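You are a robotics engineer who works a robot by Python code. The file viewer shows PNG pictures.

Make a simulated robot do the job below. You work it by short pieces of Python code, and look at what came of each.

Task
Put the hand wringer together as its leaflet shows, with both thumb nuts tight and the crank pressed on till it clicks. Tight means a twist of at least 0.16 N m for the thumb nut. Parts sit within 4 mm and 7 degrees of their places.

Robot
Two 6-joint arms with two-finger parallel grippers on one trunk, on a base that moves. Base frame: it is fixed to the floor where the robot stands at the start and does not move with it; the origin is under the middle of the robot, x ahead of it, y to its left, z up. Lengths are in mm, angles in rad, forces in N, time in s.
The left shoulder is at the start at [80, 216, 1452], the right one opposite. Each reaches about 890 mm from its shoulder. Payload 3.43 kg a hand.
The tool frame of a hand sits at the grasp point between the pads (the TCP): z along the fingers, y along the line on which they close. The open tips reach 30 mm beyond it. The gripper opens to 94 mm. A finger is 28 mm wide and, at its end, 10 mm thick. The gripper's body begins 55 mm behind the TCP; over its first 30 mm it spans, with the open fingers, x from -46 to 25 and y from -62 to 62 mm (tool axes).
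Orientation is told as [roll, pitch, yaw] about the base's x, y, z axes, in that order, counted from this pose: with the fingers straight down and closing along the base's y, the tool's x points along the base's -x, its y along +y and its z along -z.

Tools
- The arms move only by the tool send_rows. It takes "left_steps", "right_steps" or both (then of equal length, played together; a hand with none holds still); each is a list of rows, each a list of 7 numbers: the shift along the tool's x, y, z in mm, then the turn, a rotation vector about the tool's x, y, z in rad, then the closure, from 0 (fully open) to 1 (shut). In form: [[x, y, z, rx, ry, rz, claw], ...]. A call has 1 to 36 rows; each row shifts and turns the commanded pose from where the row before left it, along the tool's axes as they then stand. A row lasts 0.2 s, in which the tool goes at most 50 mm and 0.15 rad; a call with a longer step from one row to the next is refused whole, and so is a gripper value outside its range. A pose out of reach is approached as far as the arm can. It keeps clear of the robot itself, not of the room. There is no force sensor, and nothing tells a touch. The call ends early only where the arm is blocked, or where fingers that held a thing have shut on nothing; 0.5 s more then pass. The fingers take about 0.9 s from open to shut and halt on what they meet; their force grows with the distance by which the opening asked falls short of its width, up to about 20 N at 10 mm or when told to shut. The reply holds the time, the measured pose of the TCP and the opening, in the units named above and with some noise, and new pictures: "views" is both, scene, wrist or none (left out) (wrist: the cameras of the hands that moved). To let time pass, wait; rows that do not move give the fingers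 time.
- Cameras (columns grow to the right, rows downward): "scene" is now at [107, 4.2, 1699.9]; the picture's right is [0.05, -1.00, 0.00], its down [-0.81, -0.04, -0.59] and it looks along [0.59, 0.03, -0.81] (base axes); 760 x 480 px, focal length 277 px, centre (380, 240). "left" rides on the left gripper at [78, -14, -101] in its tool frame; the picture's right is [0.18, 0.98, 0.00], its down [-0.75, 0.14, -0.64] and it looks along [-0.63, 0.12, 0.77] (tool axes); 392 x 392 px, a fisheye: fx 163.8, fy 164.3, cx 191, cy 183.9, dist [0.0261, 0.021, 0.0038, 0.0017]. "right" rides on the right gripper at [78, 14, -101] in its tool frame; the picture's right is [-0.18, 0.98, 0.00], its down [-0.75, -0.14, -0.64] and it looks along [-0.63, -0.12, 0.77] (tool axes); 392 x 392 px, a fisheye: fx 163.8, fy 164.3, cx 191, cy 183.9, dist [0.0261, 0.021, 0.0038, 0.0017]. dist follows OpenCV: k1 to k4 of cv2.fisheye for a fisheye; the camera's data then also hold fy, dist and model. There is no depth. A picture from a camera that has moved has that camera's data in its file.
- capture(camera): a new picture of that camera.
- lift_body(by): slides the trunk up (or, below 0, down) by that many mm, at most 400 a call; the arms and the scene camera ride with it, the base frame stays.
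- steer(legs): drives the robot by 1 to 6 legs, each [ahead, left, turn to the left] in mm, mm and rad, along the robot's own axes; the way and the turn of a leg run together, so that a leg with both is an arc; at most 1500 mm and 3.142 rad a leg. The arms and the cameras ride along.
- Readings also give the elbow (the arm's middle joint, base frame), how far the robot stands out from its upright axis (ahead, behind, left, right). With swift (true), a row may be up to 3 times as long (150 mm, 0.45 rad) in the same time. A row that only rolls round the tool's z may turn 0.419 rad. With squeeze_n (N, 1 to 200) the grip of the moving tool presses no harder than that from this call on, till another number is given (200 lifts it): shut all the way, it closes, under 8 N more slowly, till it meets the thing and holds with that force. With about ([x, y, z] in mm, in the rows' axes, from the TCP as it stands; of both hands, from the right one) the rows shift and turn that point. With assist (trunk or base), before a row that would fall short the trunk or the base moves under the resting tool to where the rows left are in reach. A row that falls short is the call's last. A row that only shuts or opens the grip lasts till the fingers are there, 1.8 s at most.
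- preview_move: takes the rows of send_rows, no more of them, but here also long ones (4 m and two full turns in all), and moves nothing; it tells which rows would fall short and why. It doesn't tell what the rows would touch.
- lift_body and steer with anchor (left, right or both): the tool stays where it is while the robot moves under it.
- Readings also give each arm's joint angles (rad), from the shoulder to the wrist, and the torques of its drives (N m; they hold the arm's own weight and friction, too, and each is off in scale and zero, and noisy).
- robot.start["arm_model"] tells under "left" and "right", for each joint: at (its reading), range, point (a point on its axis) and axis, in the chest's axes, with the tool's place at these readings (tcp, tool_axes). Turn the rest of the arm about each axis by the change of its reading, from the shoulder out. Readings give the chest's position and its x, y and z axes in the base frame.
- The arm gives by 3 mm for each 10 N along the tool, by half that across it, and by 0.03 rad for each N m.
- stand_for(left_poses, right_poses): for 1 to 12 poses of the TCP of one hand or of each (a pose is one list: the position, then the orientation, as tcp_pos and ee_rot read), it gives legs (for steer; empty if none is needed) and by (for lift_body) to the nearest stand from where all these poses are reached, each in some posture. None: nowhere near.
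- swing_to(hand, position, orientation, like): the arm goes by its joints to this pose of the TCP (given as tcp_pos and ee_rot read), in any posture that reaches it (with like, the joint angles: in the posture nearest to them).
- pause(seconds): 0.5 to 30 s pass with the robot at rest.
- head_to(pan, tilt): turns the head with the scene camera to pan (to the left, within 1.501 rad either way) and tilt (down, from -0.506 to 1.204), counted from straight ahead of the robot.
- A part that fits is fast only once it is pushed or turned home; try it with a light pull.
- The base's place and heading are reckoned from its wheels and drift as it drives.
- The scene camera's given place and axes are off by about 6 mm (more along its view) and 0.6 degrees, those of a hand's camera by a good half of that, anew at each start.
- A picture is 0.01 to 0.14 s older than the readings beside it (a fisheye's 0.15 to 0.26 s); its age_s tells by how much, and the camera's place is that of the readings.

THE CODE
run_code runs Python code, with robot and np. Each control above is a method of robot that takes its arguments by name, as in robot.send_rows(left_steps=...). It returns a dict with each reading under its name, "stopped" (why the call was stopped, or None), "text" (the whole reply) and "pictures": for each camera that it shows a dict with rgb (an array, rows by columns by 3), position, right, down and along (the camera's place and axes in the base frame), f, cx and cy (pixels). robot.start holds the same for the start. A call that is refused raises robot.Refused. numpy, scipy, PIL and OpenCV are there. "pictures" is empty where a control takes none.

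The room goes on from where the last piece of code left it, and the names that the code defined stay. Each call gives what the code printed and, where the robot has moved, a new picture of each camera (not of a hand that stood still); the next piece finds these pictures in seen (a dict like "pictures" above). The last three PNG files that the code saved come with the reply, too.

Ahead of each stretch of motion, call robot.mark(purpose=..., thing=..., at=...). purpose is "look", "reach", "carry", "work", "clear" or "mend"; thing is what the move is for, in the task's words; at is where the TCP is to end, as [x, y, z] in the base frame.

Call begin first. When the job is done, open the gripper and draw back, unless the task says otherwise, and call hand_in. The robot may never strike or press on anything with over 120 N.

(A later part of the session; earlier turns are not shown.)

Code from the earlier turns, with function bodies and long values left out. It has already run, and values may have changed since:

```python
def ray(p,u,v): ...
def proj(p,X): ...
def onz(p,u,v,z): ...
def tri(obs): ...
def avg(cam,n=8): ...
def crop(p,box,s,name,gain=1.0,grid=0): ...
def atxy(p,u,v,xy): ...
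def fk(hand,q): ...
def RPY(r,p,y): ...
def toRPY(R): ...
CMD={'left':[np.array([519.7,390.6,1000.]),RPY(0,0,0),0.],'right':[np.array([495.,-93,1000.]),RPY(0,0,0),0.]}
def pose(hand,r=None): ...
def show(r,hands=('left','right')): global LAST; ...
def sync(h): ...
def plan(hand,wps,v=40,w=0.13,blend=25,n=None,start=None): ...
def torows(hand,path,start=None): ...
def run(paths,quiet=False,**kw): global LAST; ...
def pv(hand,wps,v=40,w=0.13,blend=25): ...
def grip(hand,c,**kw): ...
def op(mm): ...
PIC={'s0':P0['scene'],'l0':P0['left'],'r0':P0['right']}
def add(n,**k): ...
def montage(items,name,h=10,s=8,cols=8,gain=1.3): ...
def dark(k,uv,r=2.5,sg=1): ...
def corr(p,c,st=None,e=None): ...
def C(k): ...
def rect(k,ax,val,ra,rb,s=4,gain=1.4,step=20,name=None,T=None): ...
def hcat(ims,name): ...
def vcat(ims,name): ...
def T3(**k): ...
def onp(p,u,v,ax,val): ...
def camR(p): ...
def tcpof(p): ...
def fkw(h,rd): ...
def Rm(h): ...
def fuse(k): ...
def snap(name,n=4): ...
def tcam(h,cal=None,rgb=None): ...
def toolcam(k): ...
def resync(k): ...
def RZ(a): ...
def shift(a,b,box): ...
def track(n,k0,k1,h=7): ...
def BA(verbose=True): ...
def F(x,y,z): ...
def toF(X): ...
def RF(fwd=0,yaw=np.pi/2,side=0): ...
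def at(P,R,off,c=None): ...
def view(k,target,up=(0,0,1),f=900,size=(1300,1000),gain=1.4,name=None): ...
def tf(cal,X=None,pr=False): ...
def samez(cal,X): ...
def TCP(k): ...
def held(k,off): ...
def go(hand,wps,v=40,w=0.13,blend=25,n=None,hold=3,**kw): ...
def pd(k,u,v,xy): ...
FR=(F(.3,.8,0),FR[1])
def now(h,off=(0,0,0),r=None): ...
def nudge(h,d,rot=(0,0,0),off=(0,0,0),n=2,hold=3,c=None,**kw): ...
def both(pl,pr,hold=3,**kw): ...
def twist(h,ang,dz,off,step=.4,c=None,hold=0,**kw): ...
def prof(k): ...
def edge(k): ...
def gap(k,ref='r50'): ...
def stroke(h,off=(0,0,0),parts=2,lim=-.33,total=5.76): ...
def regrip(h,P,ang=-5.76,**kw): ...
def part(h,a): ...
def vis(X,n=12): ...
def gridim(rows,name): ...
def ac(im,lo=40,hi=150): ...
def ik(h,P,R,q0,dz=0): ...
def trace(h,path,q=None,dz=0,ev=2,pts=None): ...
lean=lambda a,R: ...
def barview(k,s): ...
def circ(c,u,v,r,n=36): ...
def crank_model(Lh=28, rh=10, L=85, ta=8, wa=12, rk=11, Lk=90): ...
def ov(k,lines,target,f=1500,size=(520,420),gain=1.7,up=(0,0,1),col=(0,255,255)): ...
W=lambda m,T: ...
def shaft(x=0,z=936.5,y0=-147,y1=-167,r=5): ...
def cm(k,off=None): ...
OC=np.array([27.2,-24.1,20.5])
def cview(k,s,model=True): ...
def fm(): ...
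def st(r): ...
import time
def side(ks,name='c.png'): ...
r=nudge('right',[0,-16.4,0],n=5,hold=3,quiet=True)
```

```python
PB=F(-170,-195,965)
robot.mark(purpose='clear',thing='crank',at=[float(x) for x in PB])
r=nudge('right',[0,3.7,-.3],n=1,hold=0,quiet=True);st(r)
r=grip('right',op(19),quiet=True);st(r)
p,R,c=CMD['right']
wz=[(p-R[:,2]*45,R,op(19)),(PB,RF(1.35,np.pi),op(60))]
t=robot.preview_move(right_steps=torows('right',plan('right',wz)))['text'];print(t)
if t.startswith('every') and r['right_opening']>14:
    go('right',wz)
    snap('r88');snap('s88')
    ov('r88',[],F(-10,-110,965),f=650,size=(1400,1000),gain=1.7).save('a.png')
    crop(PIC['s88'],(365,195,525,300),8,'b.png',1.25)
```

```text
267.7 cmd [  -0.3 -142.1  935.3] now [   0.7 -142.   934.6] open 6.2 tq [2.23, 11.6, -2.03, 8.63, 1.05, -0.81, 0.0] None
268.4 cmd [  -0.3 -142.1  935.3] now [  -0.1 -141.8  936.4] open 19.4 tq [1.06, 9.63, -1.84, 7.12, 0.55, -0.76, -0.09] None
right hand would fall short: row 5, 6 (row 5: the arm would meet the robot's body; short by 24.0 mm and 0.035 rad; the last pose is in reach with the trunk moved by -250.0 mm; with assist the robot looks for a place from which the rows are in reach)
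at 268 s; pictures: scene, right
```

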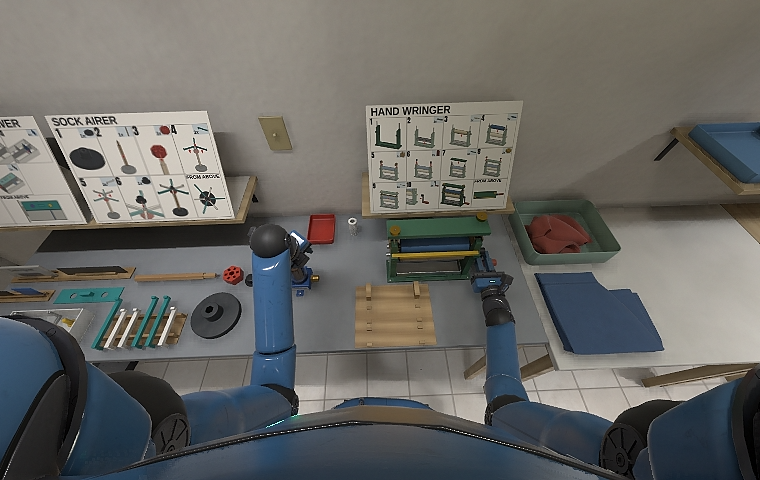

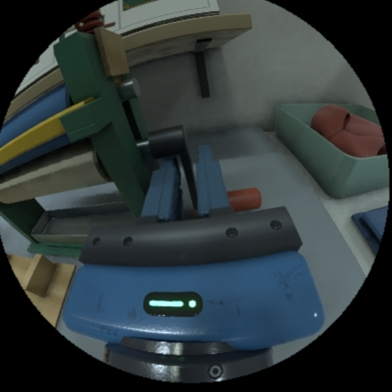

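```python
for PB,Rb in((F(-155,-160,965),RF(1.3,np.pi)),(F(-140,-165,965),RF(1.3,np.pi)),(F(-130,-165,965),RF(1.2,np.pi))):
    wz=[(p-R[:,2]*45,R,op(19)),(PB,Rb,op(70))]
    t=robot.preview_move(right_steps=torows('right',plan('right',wz)))['text'];print(t)
    if t.startswith('every'): break
if t.startswith('every'):
    robot.mark(purpose='clear',thing='crank',at=[float(x) for x in PB])
    go('right',wz)
    snap('r88');snap('s88')
    ov('r88',[],F(-10,-110,965),f=650,size=(1400,1000),gain=1.7).save('a.png')
    crop(PIC['s88'],(365,195,525,300),8,'b.png',1.25)
```

```text
right hand would fall short: row 5, 6 (row 5: the arm would meet the robot's body; short by 10.0 mm and 0.017 rad; the last pose is in reach with the trunk moved by -250.0 mm; with assist the robot looks for a place from which the rows are in reach)
right hand would fall short: row 5 (row 5: the arm would meet the robot's body; short by 9.0 mm and 0.017 rad; the last pose is in reach with the trunk moved by 50.0 mm; with assist the robot looks for a place from which the rows are in reach)
every row is in reach
t 270.4 stopped None chest [215.1, -5.4, 1443.9]
right [699.7, -306.6, 965.1] [-0.016, 1.199, -3.063] open 69.6 | cmd [ 698.5 -306.9  965. ] [-0.     1.2   -3.045]
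   q [0.475, -0.323, 0.0, 1.855, 0.979, -0.637, 2.051] tq [0.77, 4.83, -2.02, 7.75, 0.7, 0.69, -0.06]
r88 tcp [ 699.4 -307.1  964.8] [-0.017   1.199  -3.0637] d [-0.1 -0.8 -0.5] [0.3 0.5 0.3] [-0.4  0.6  0.2]
at 270 s; pictures: scene, right, a.png, b.png
```

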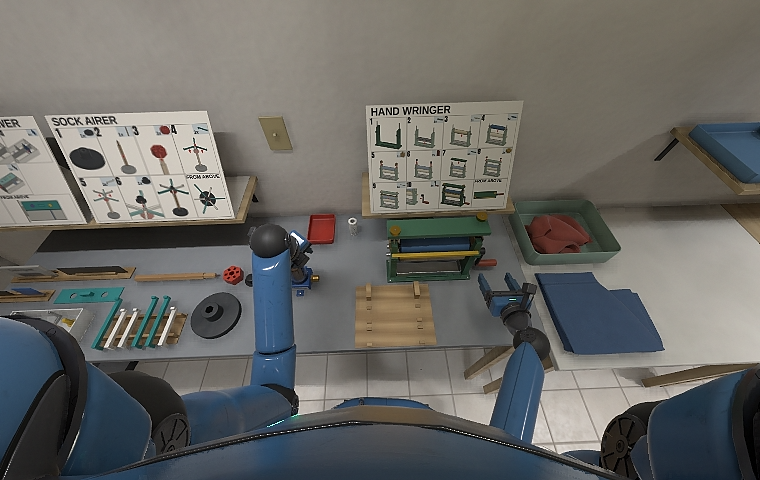

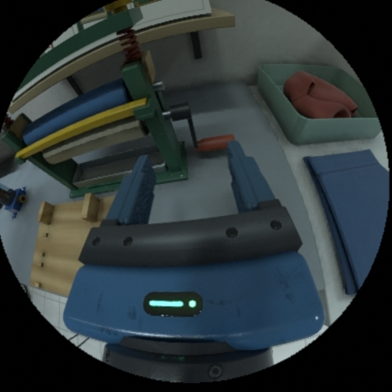

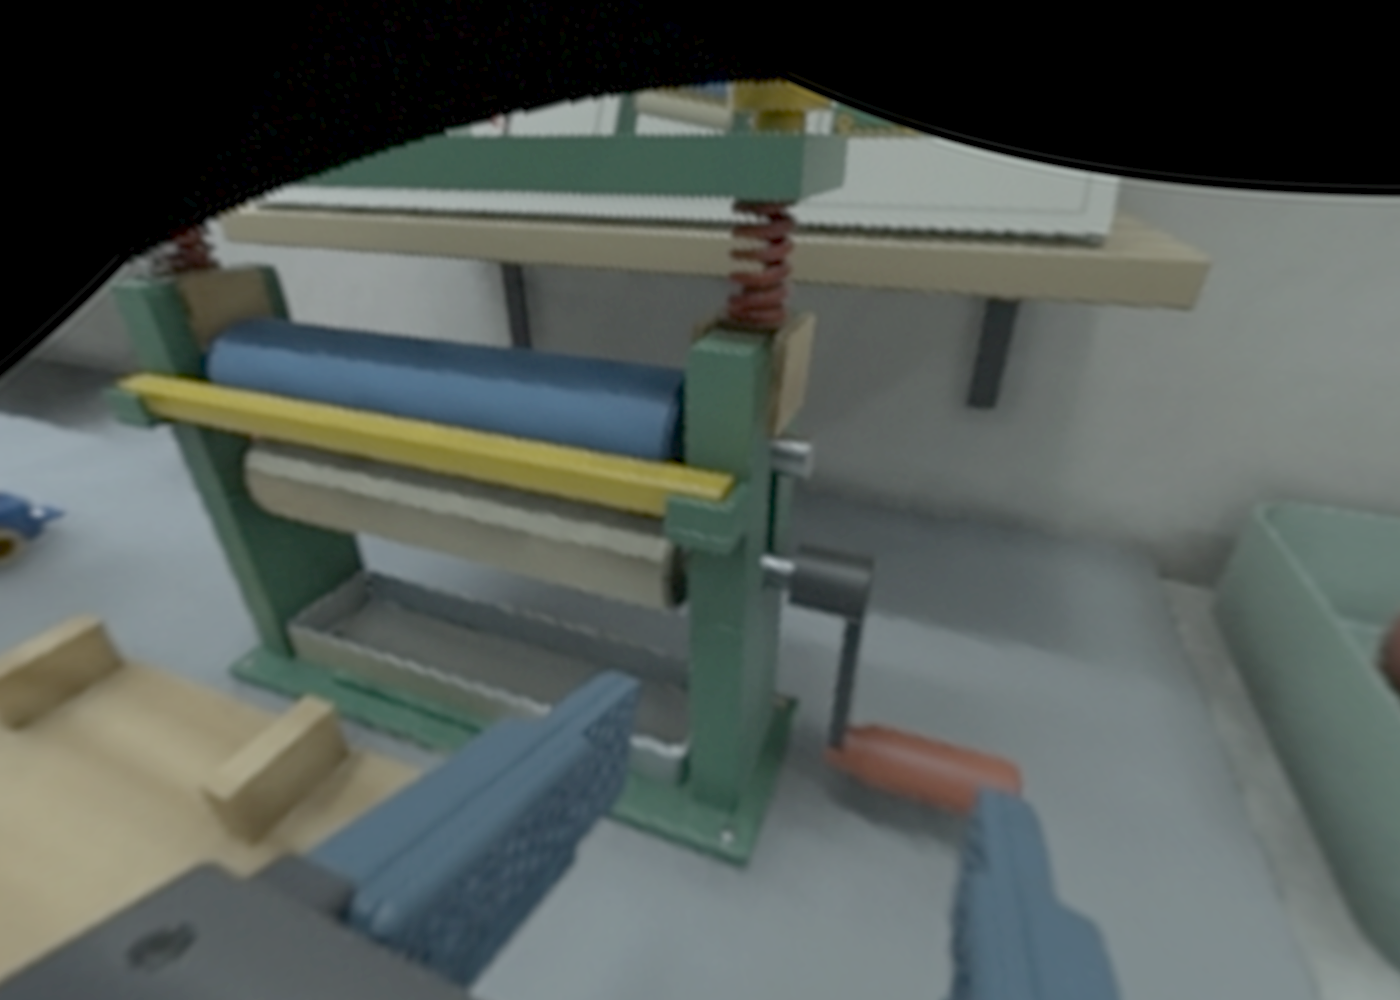

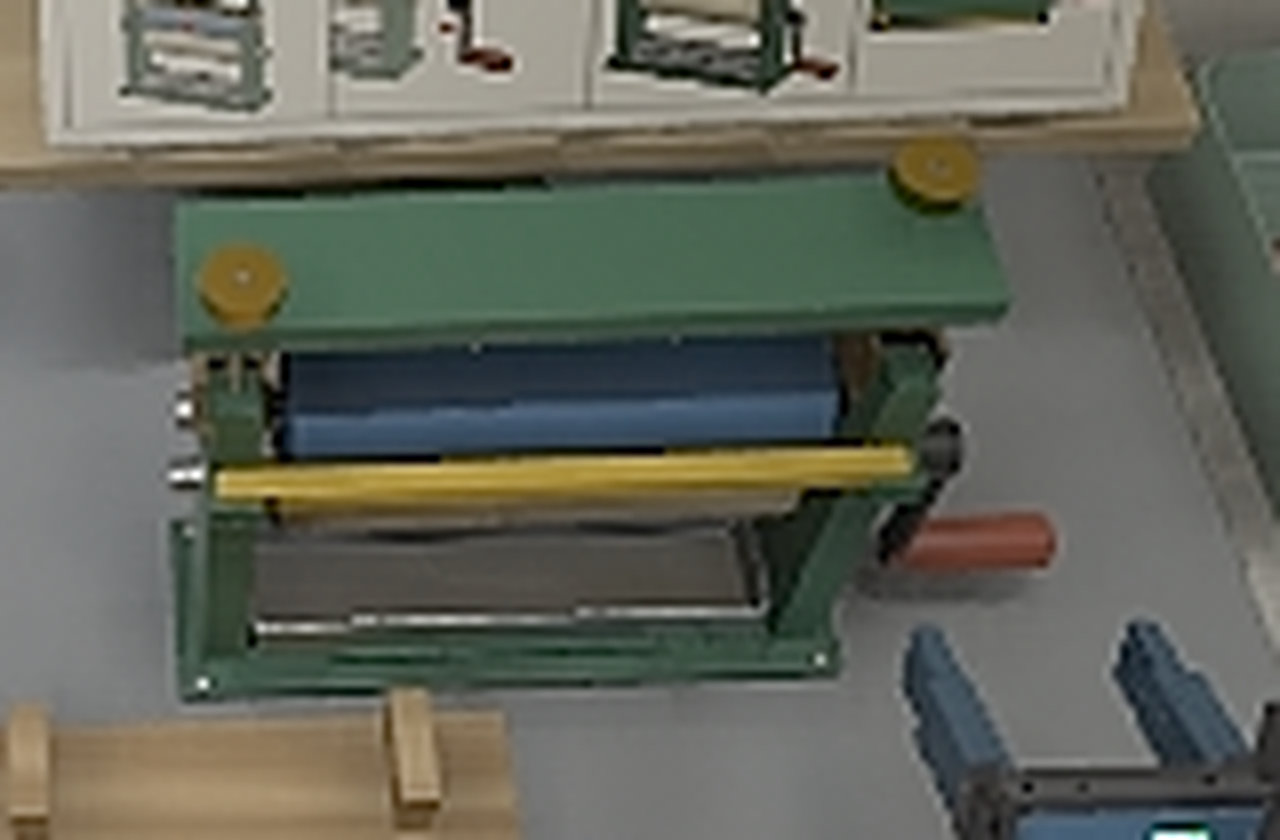

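```python
hcat([ac(rect(k,'x',-14,(975,1085),(-155,-95),s=7,step=10,T=FR,gain=1.8),30,200) for k in('r76','r78','r82','r88')],'a.png')
vcat([ac(rect('r88','x',0,(830,1100),(-250,170),s=3.6,step=20,T=FR,gain=1.8),30,220)],'b.png')
hcat([ac(ov(k,[],F(0,125,1030),f=f,size=(500,700),gain=1.8),30,220) for k,f in(('l74',1100),('r88',2200),('r62',1700))],'c.png')
```

```text
at 270 s; pictures: a.png, b.png, c.png
```

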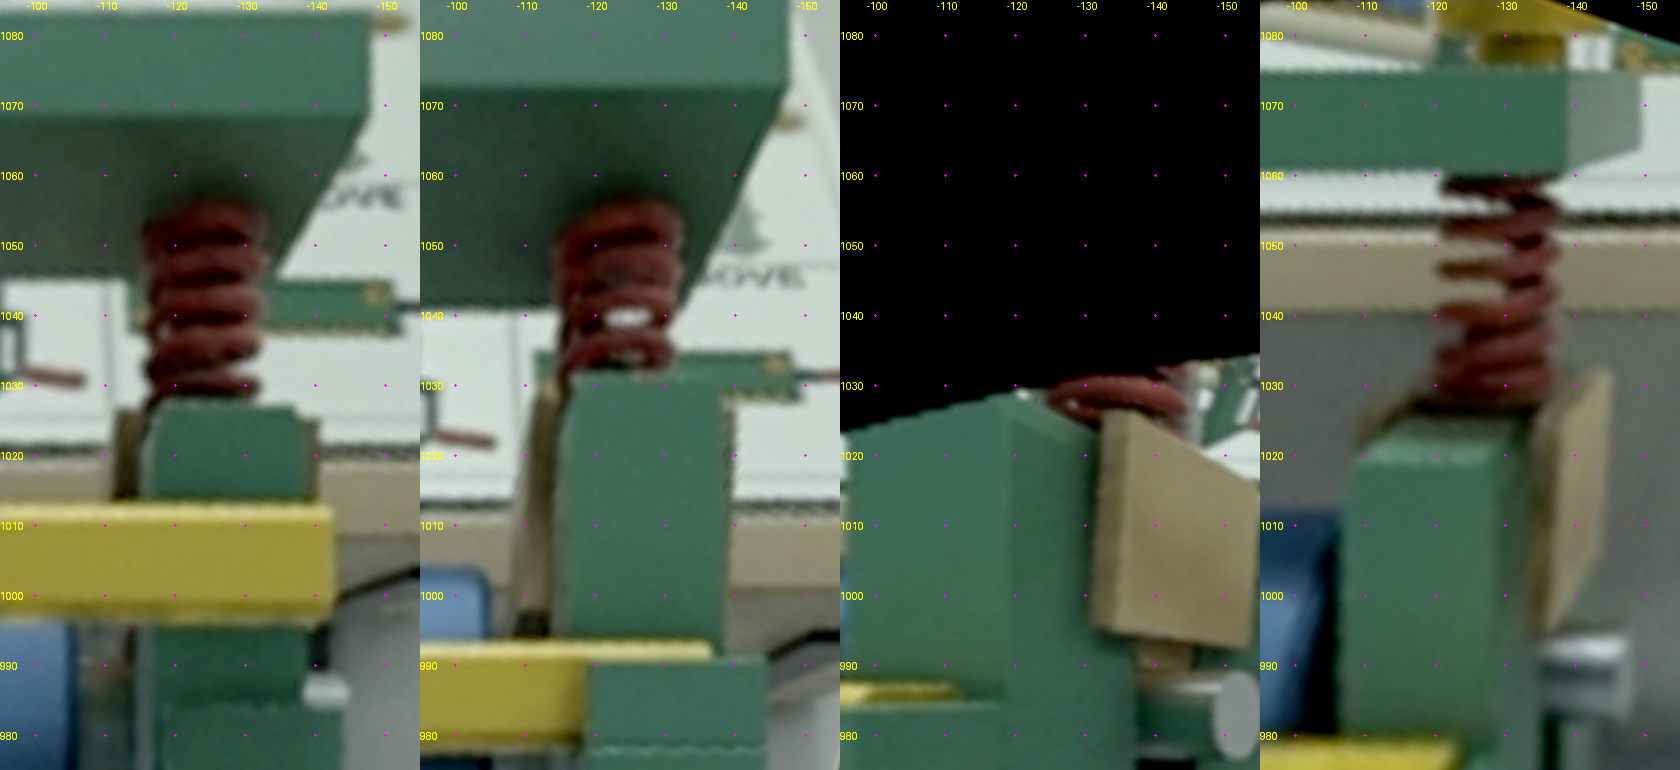

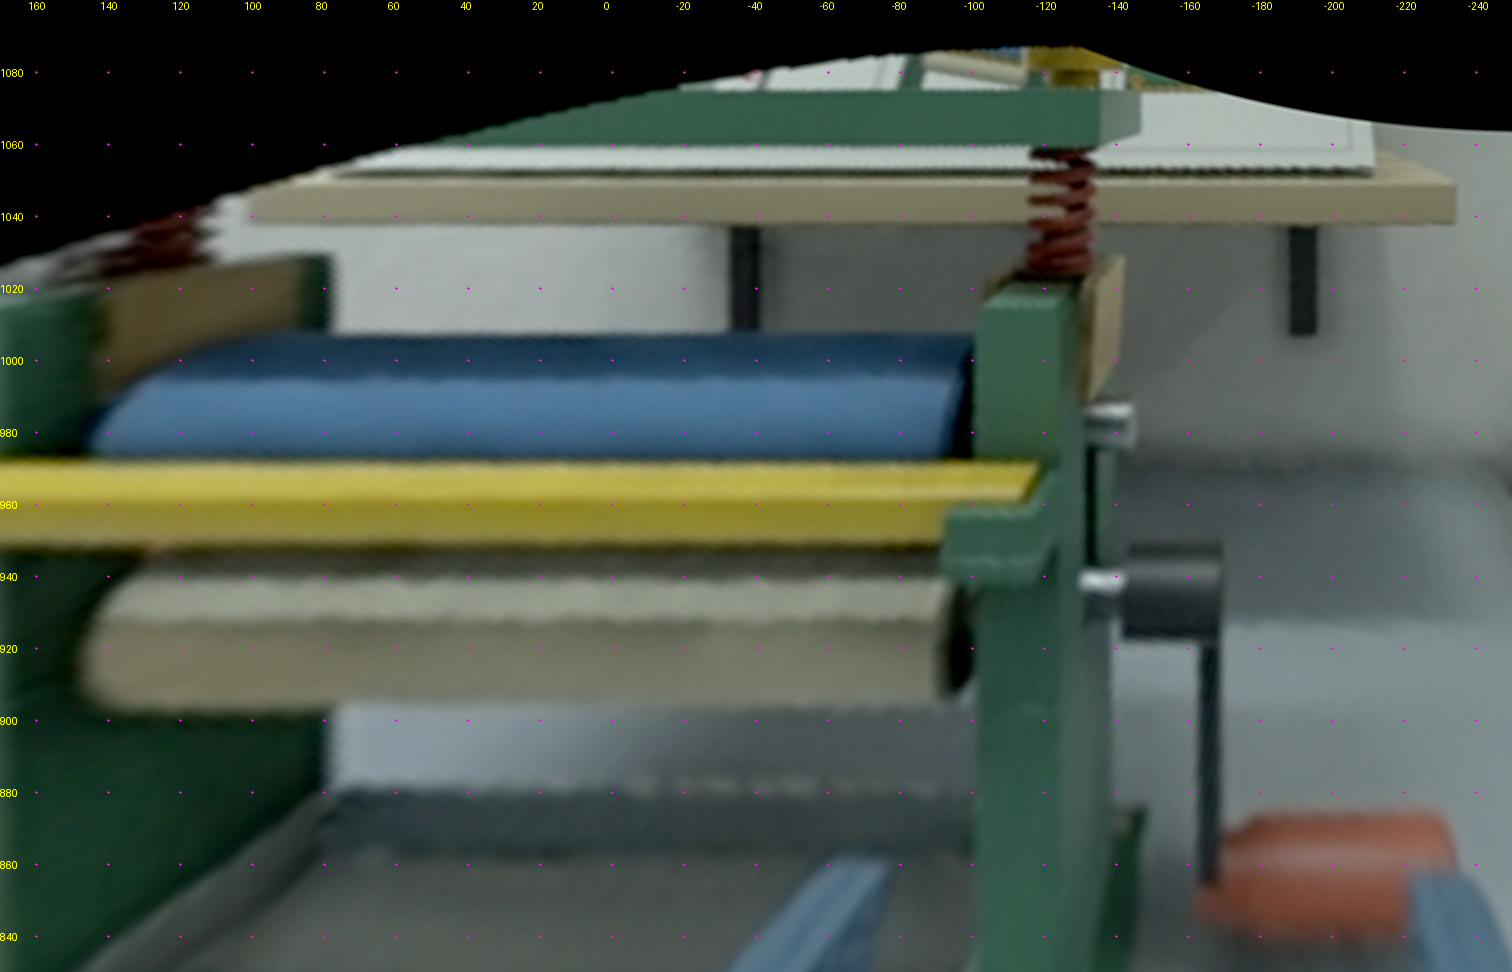

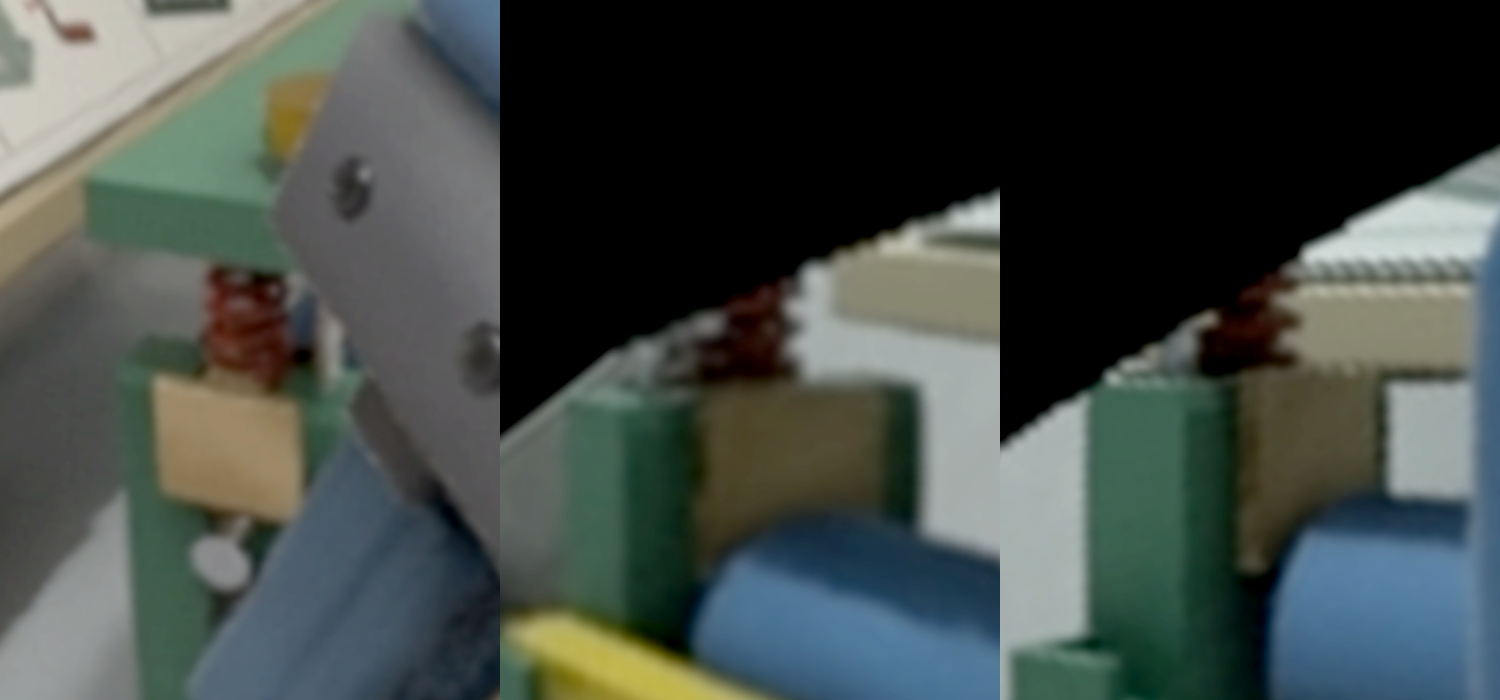

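```python
hcat([ac(rect('l74','y',140,(965,1100),(-50,50),s=6,step=10,T=FR,gain=1.7),30,220),ac(rect('r62','y',110,(965,1100),(-50,50),s=6,step=10,T=FR,gain=1.9),30,200)],'a.png')
ss=[k for k in PIC if k.startswith('s')];print(ss)
vcat([rect(k,'z',830,(450,1150),(-1000,1200),s=.7,step=100,gain=1.2) for k in(ss[0],'s88')],'b.png')
```

```text
['s0', 's1', 's2', 's3', 's6', 's7', 's8', 's10', 's11', 's13', 's14', 's15', 's17', 's19', 's22', 's24', 's27', 's30', 's33', 's36', 's39', 's42', 's44', 's62', 's64', 's65', 's74', 's76', 's77', 's78', 's79', 's80', 's82', 's83', 's84', 's85', 's86', 's87', 's88']
at 270 s; pictures: a.png, b.png
```

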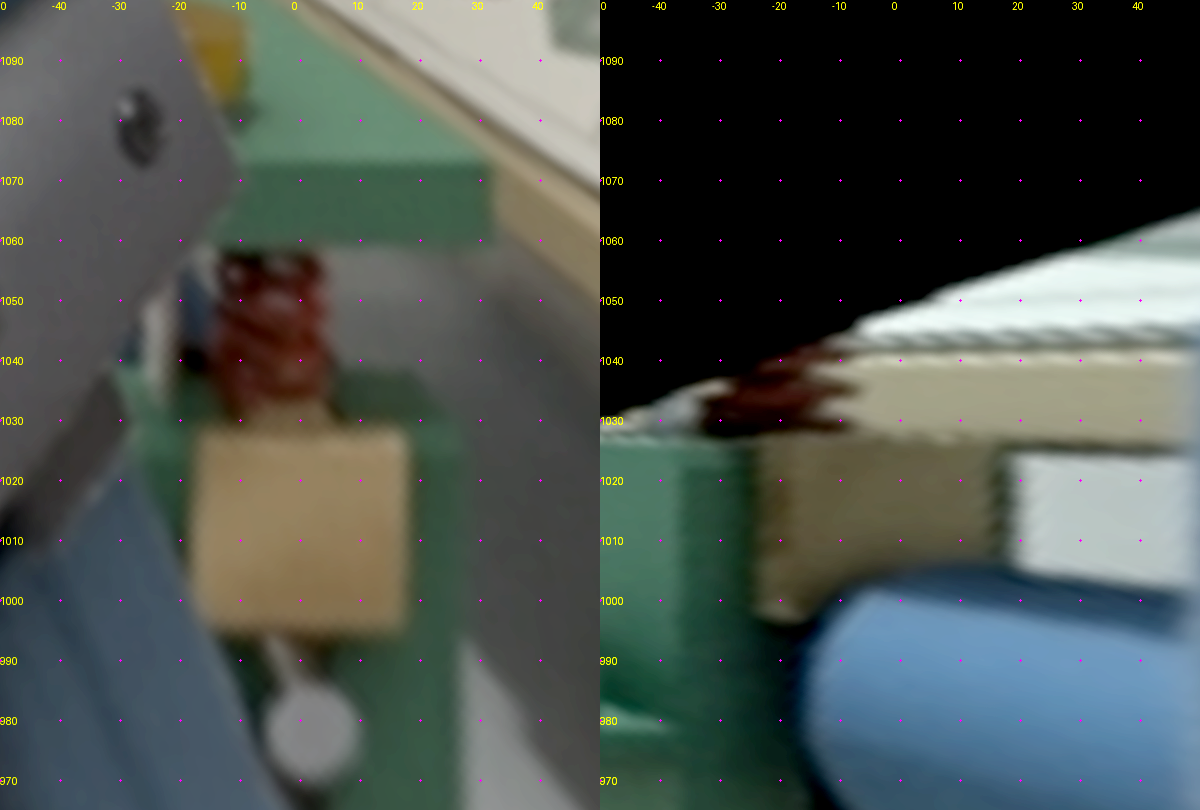

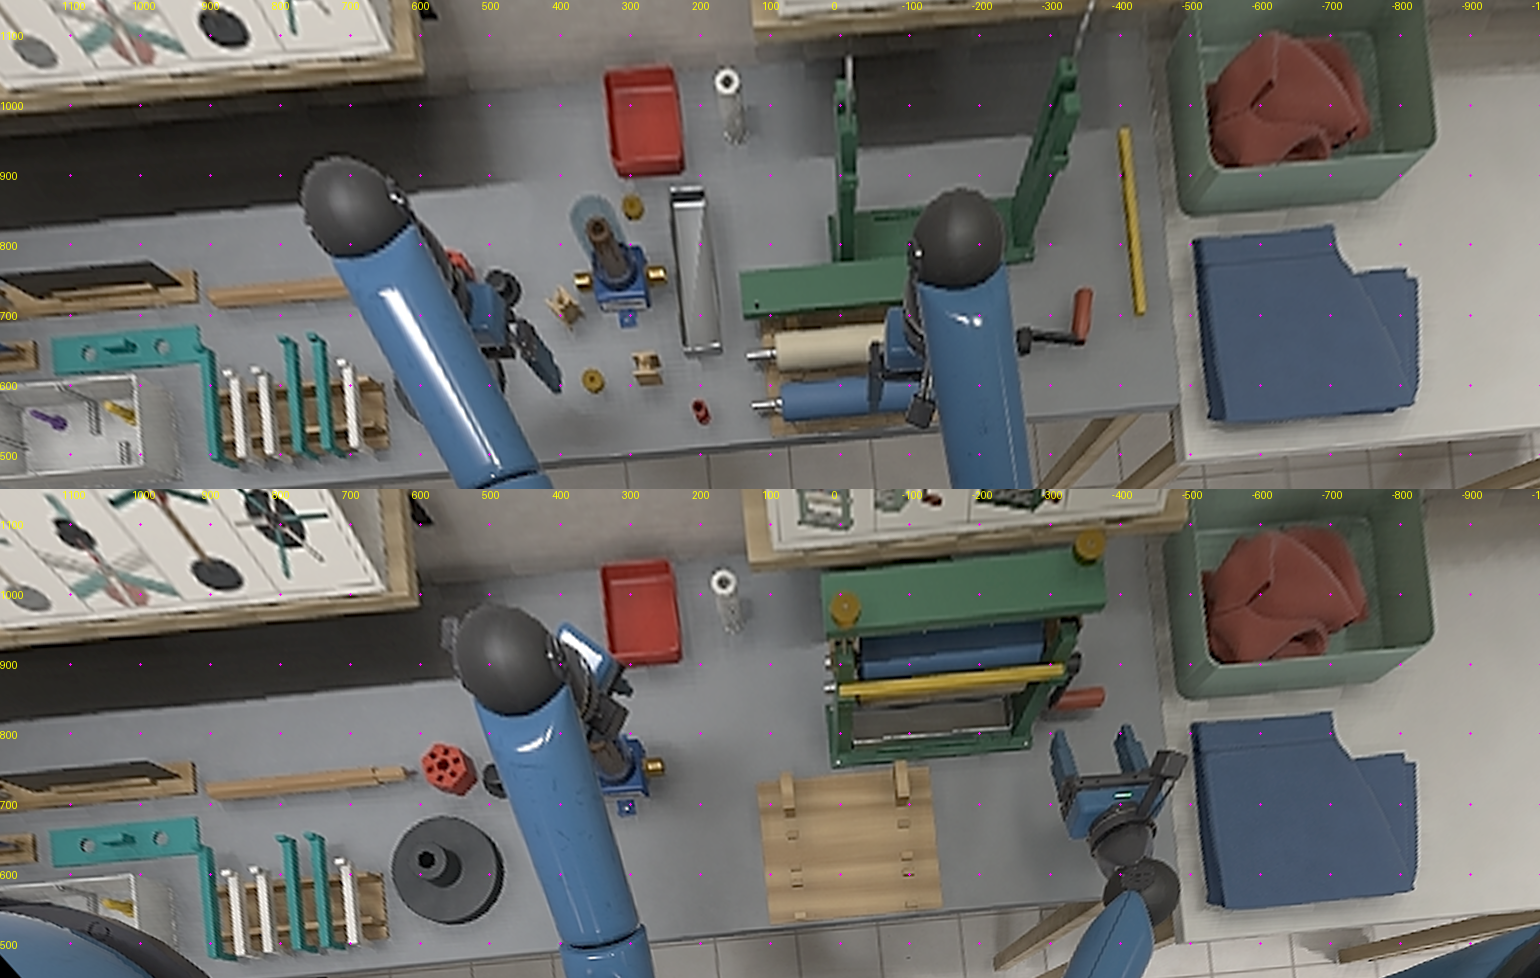

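Request:
hand_in()

```text
Handed in.
```

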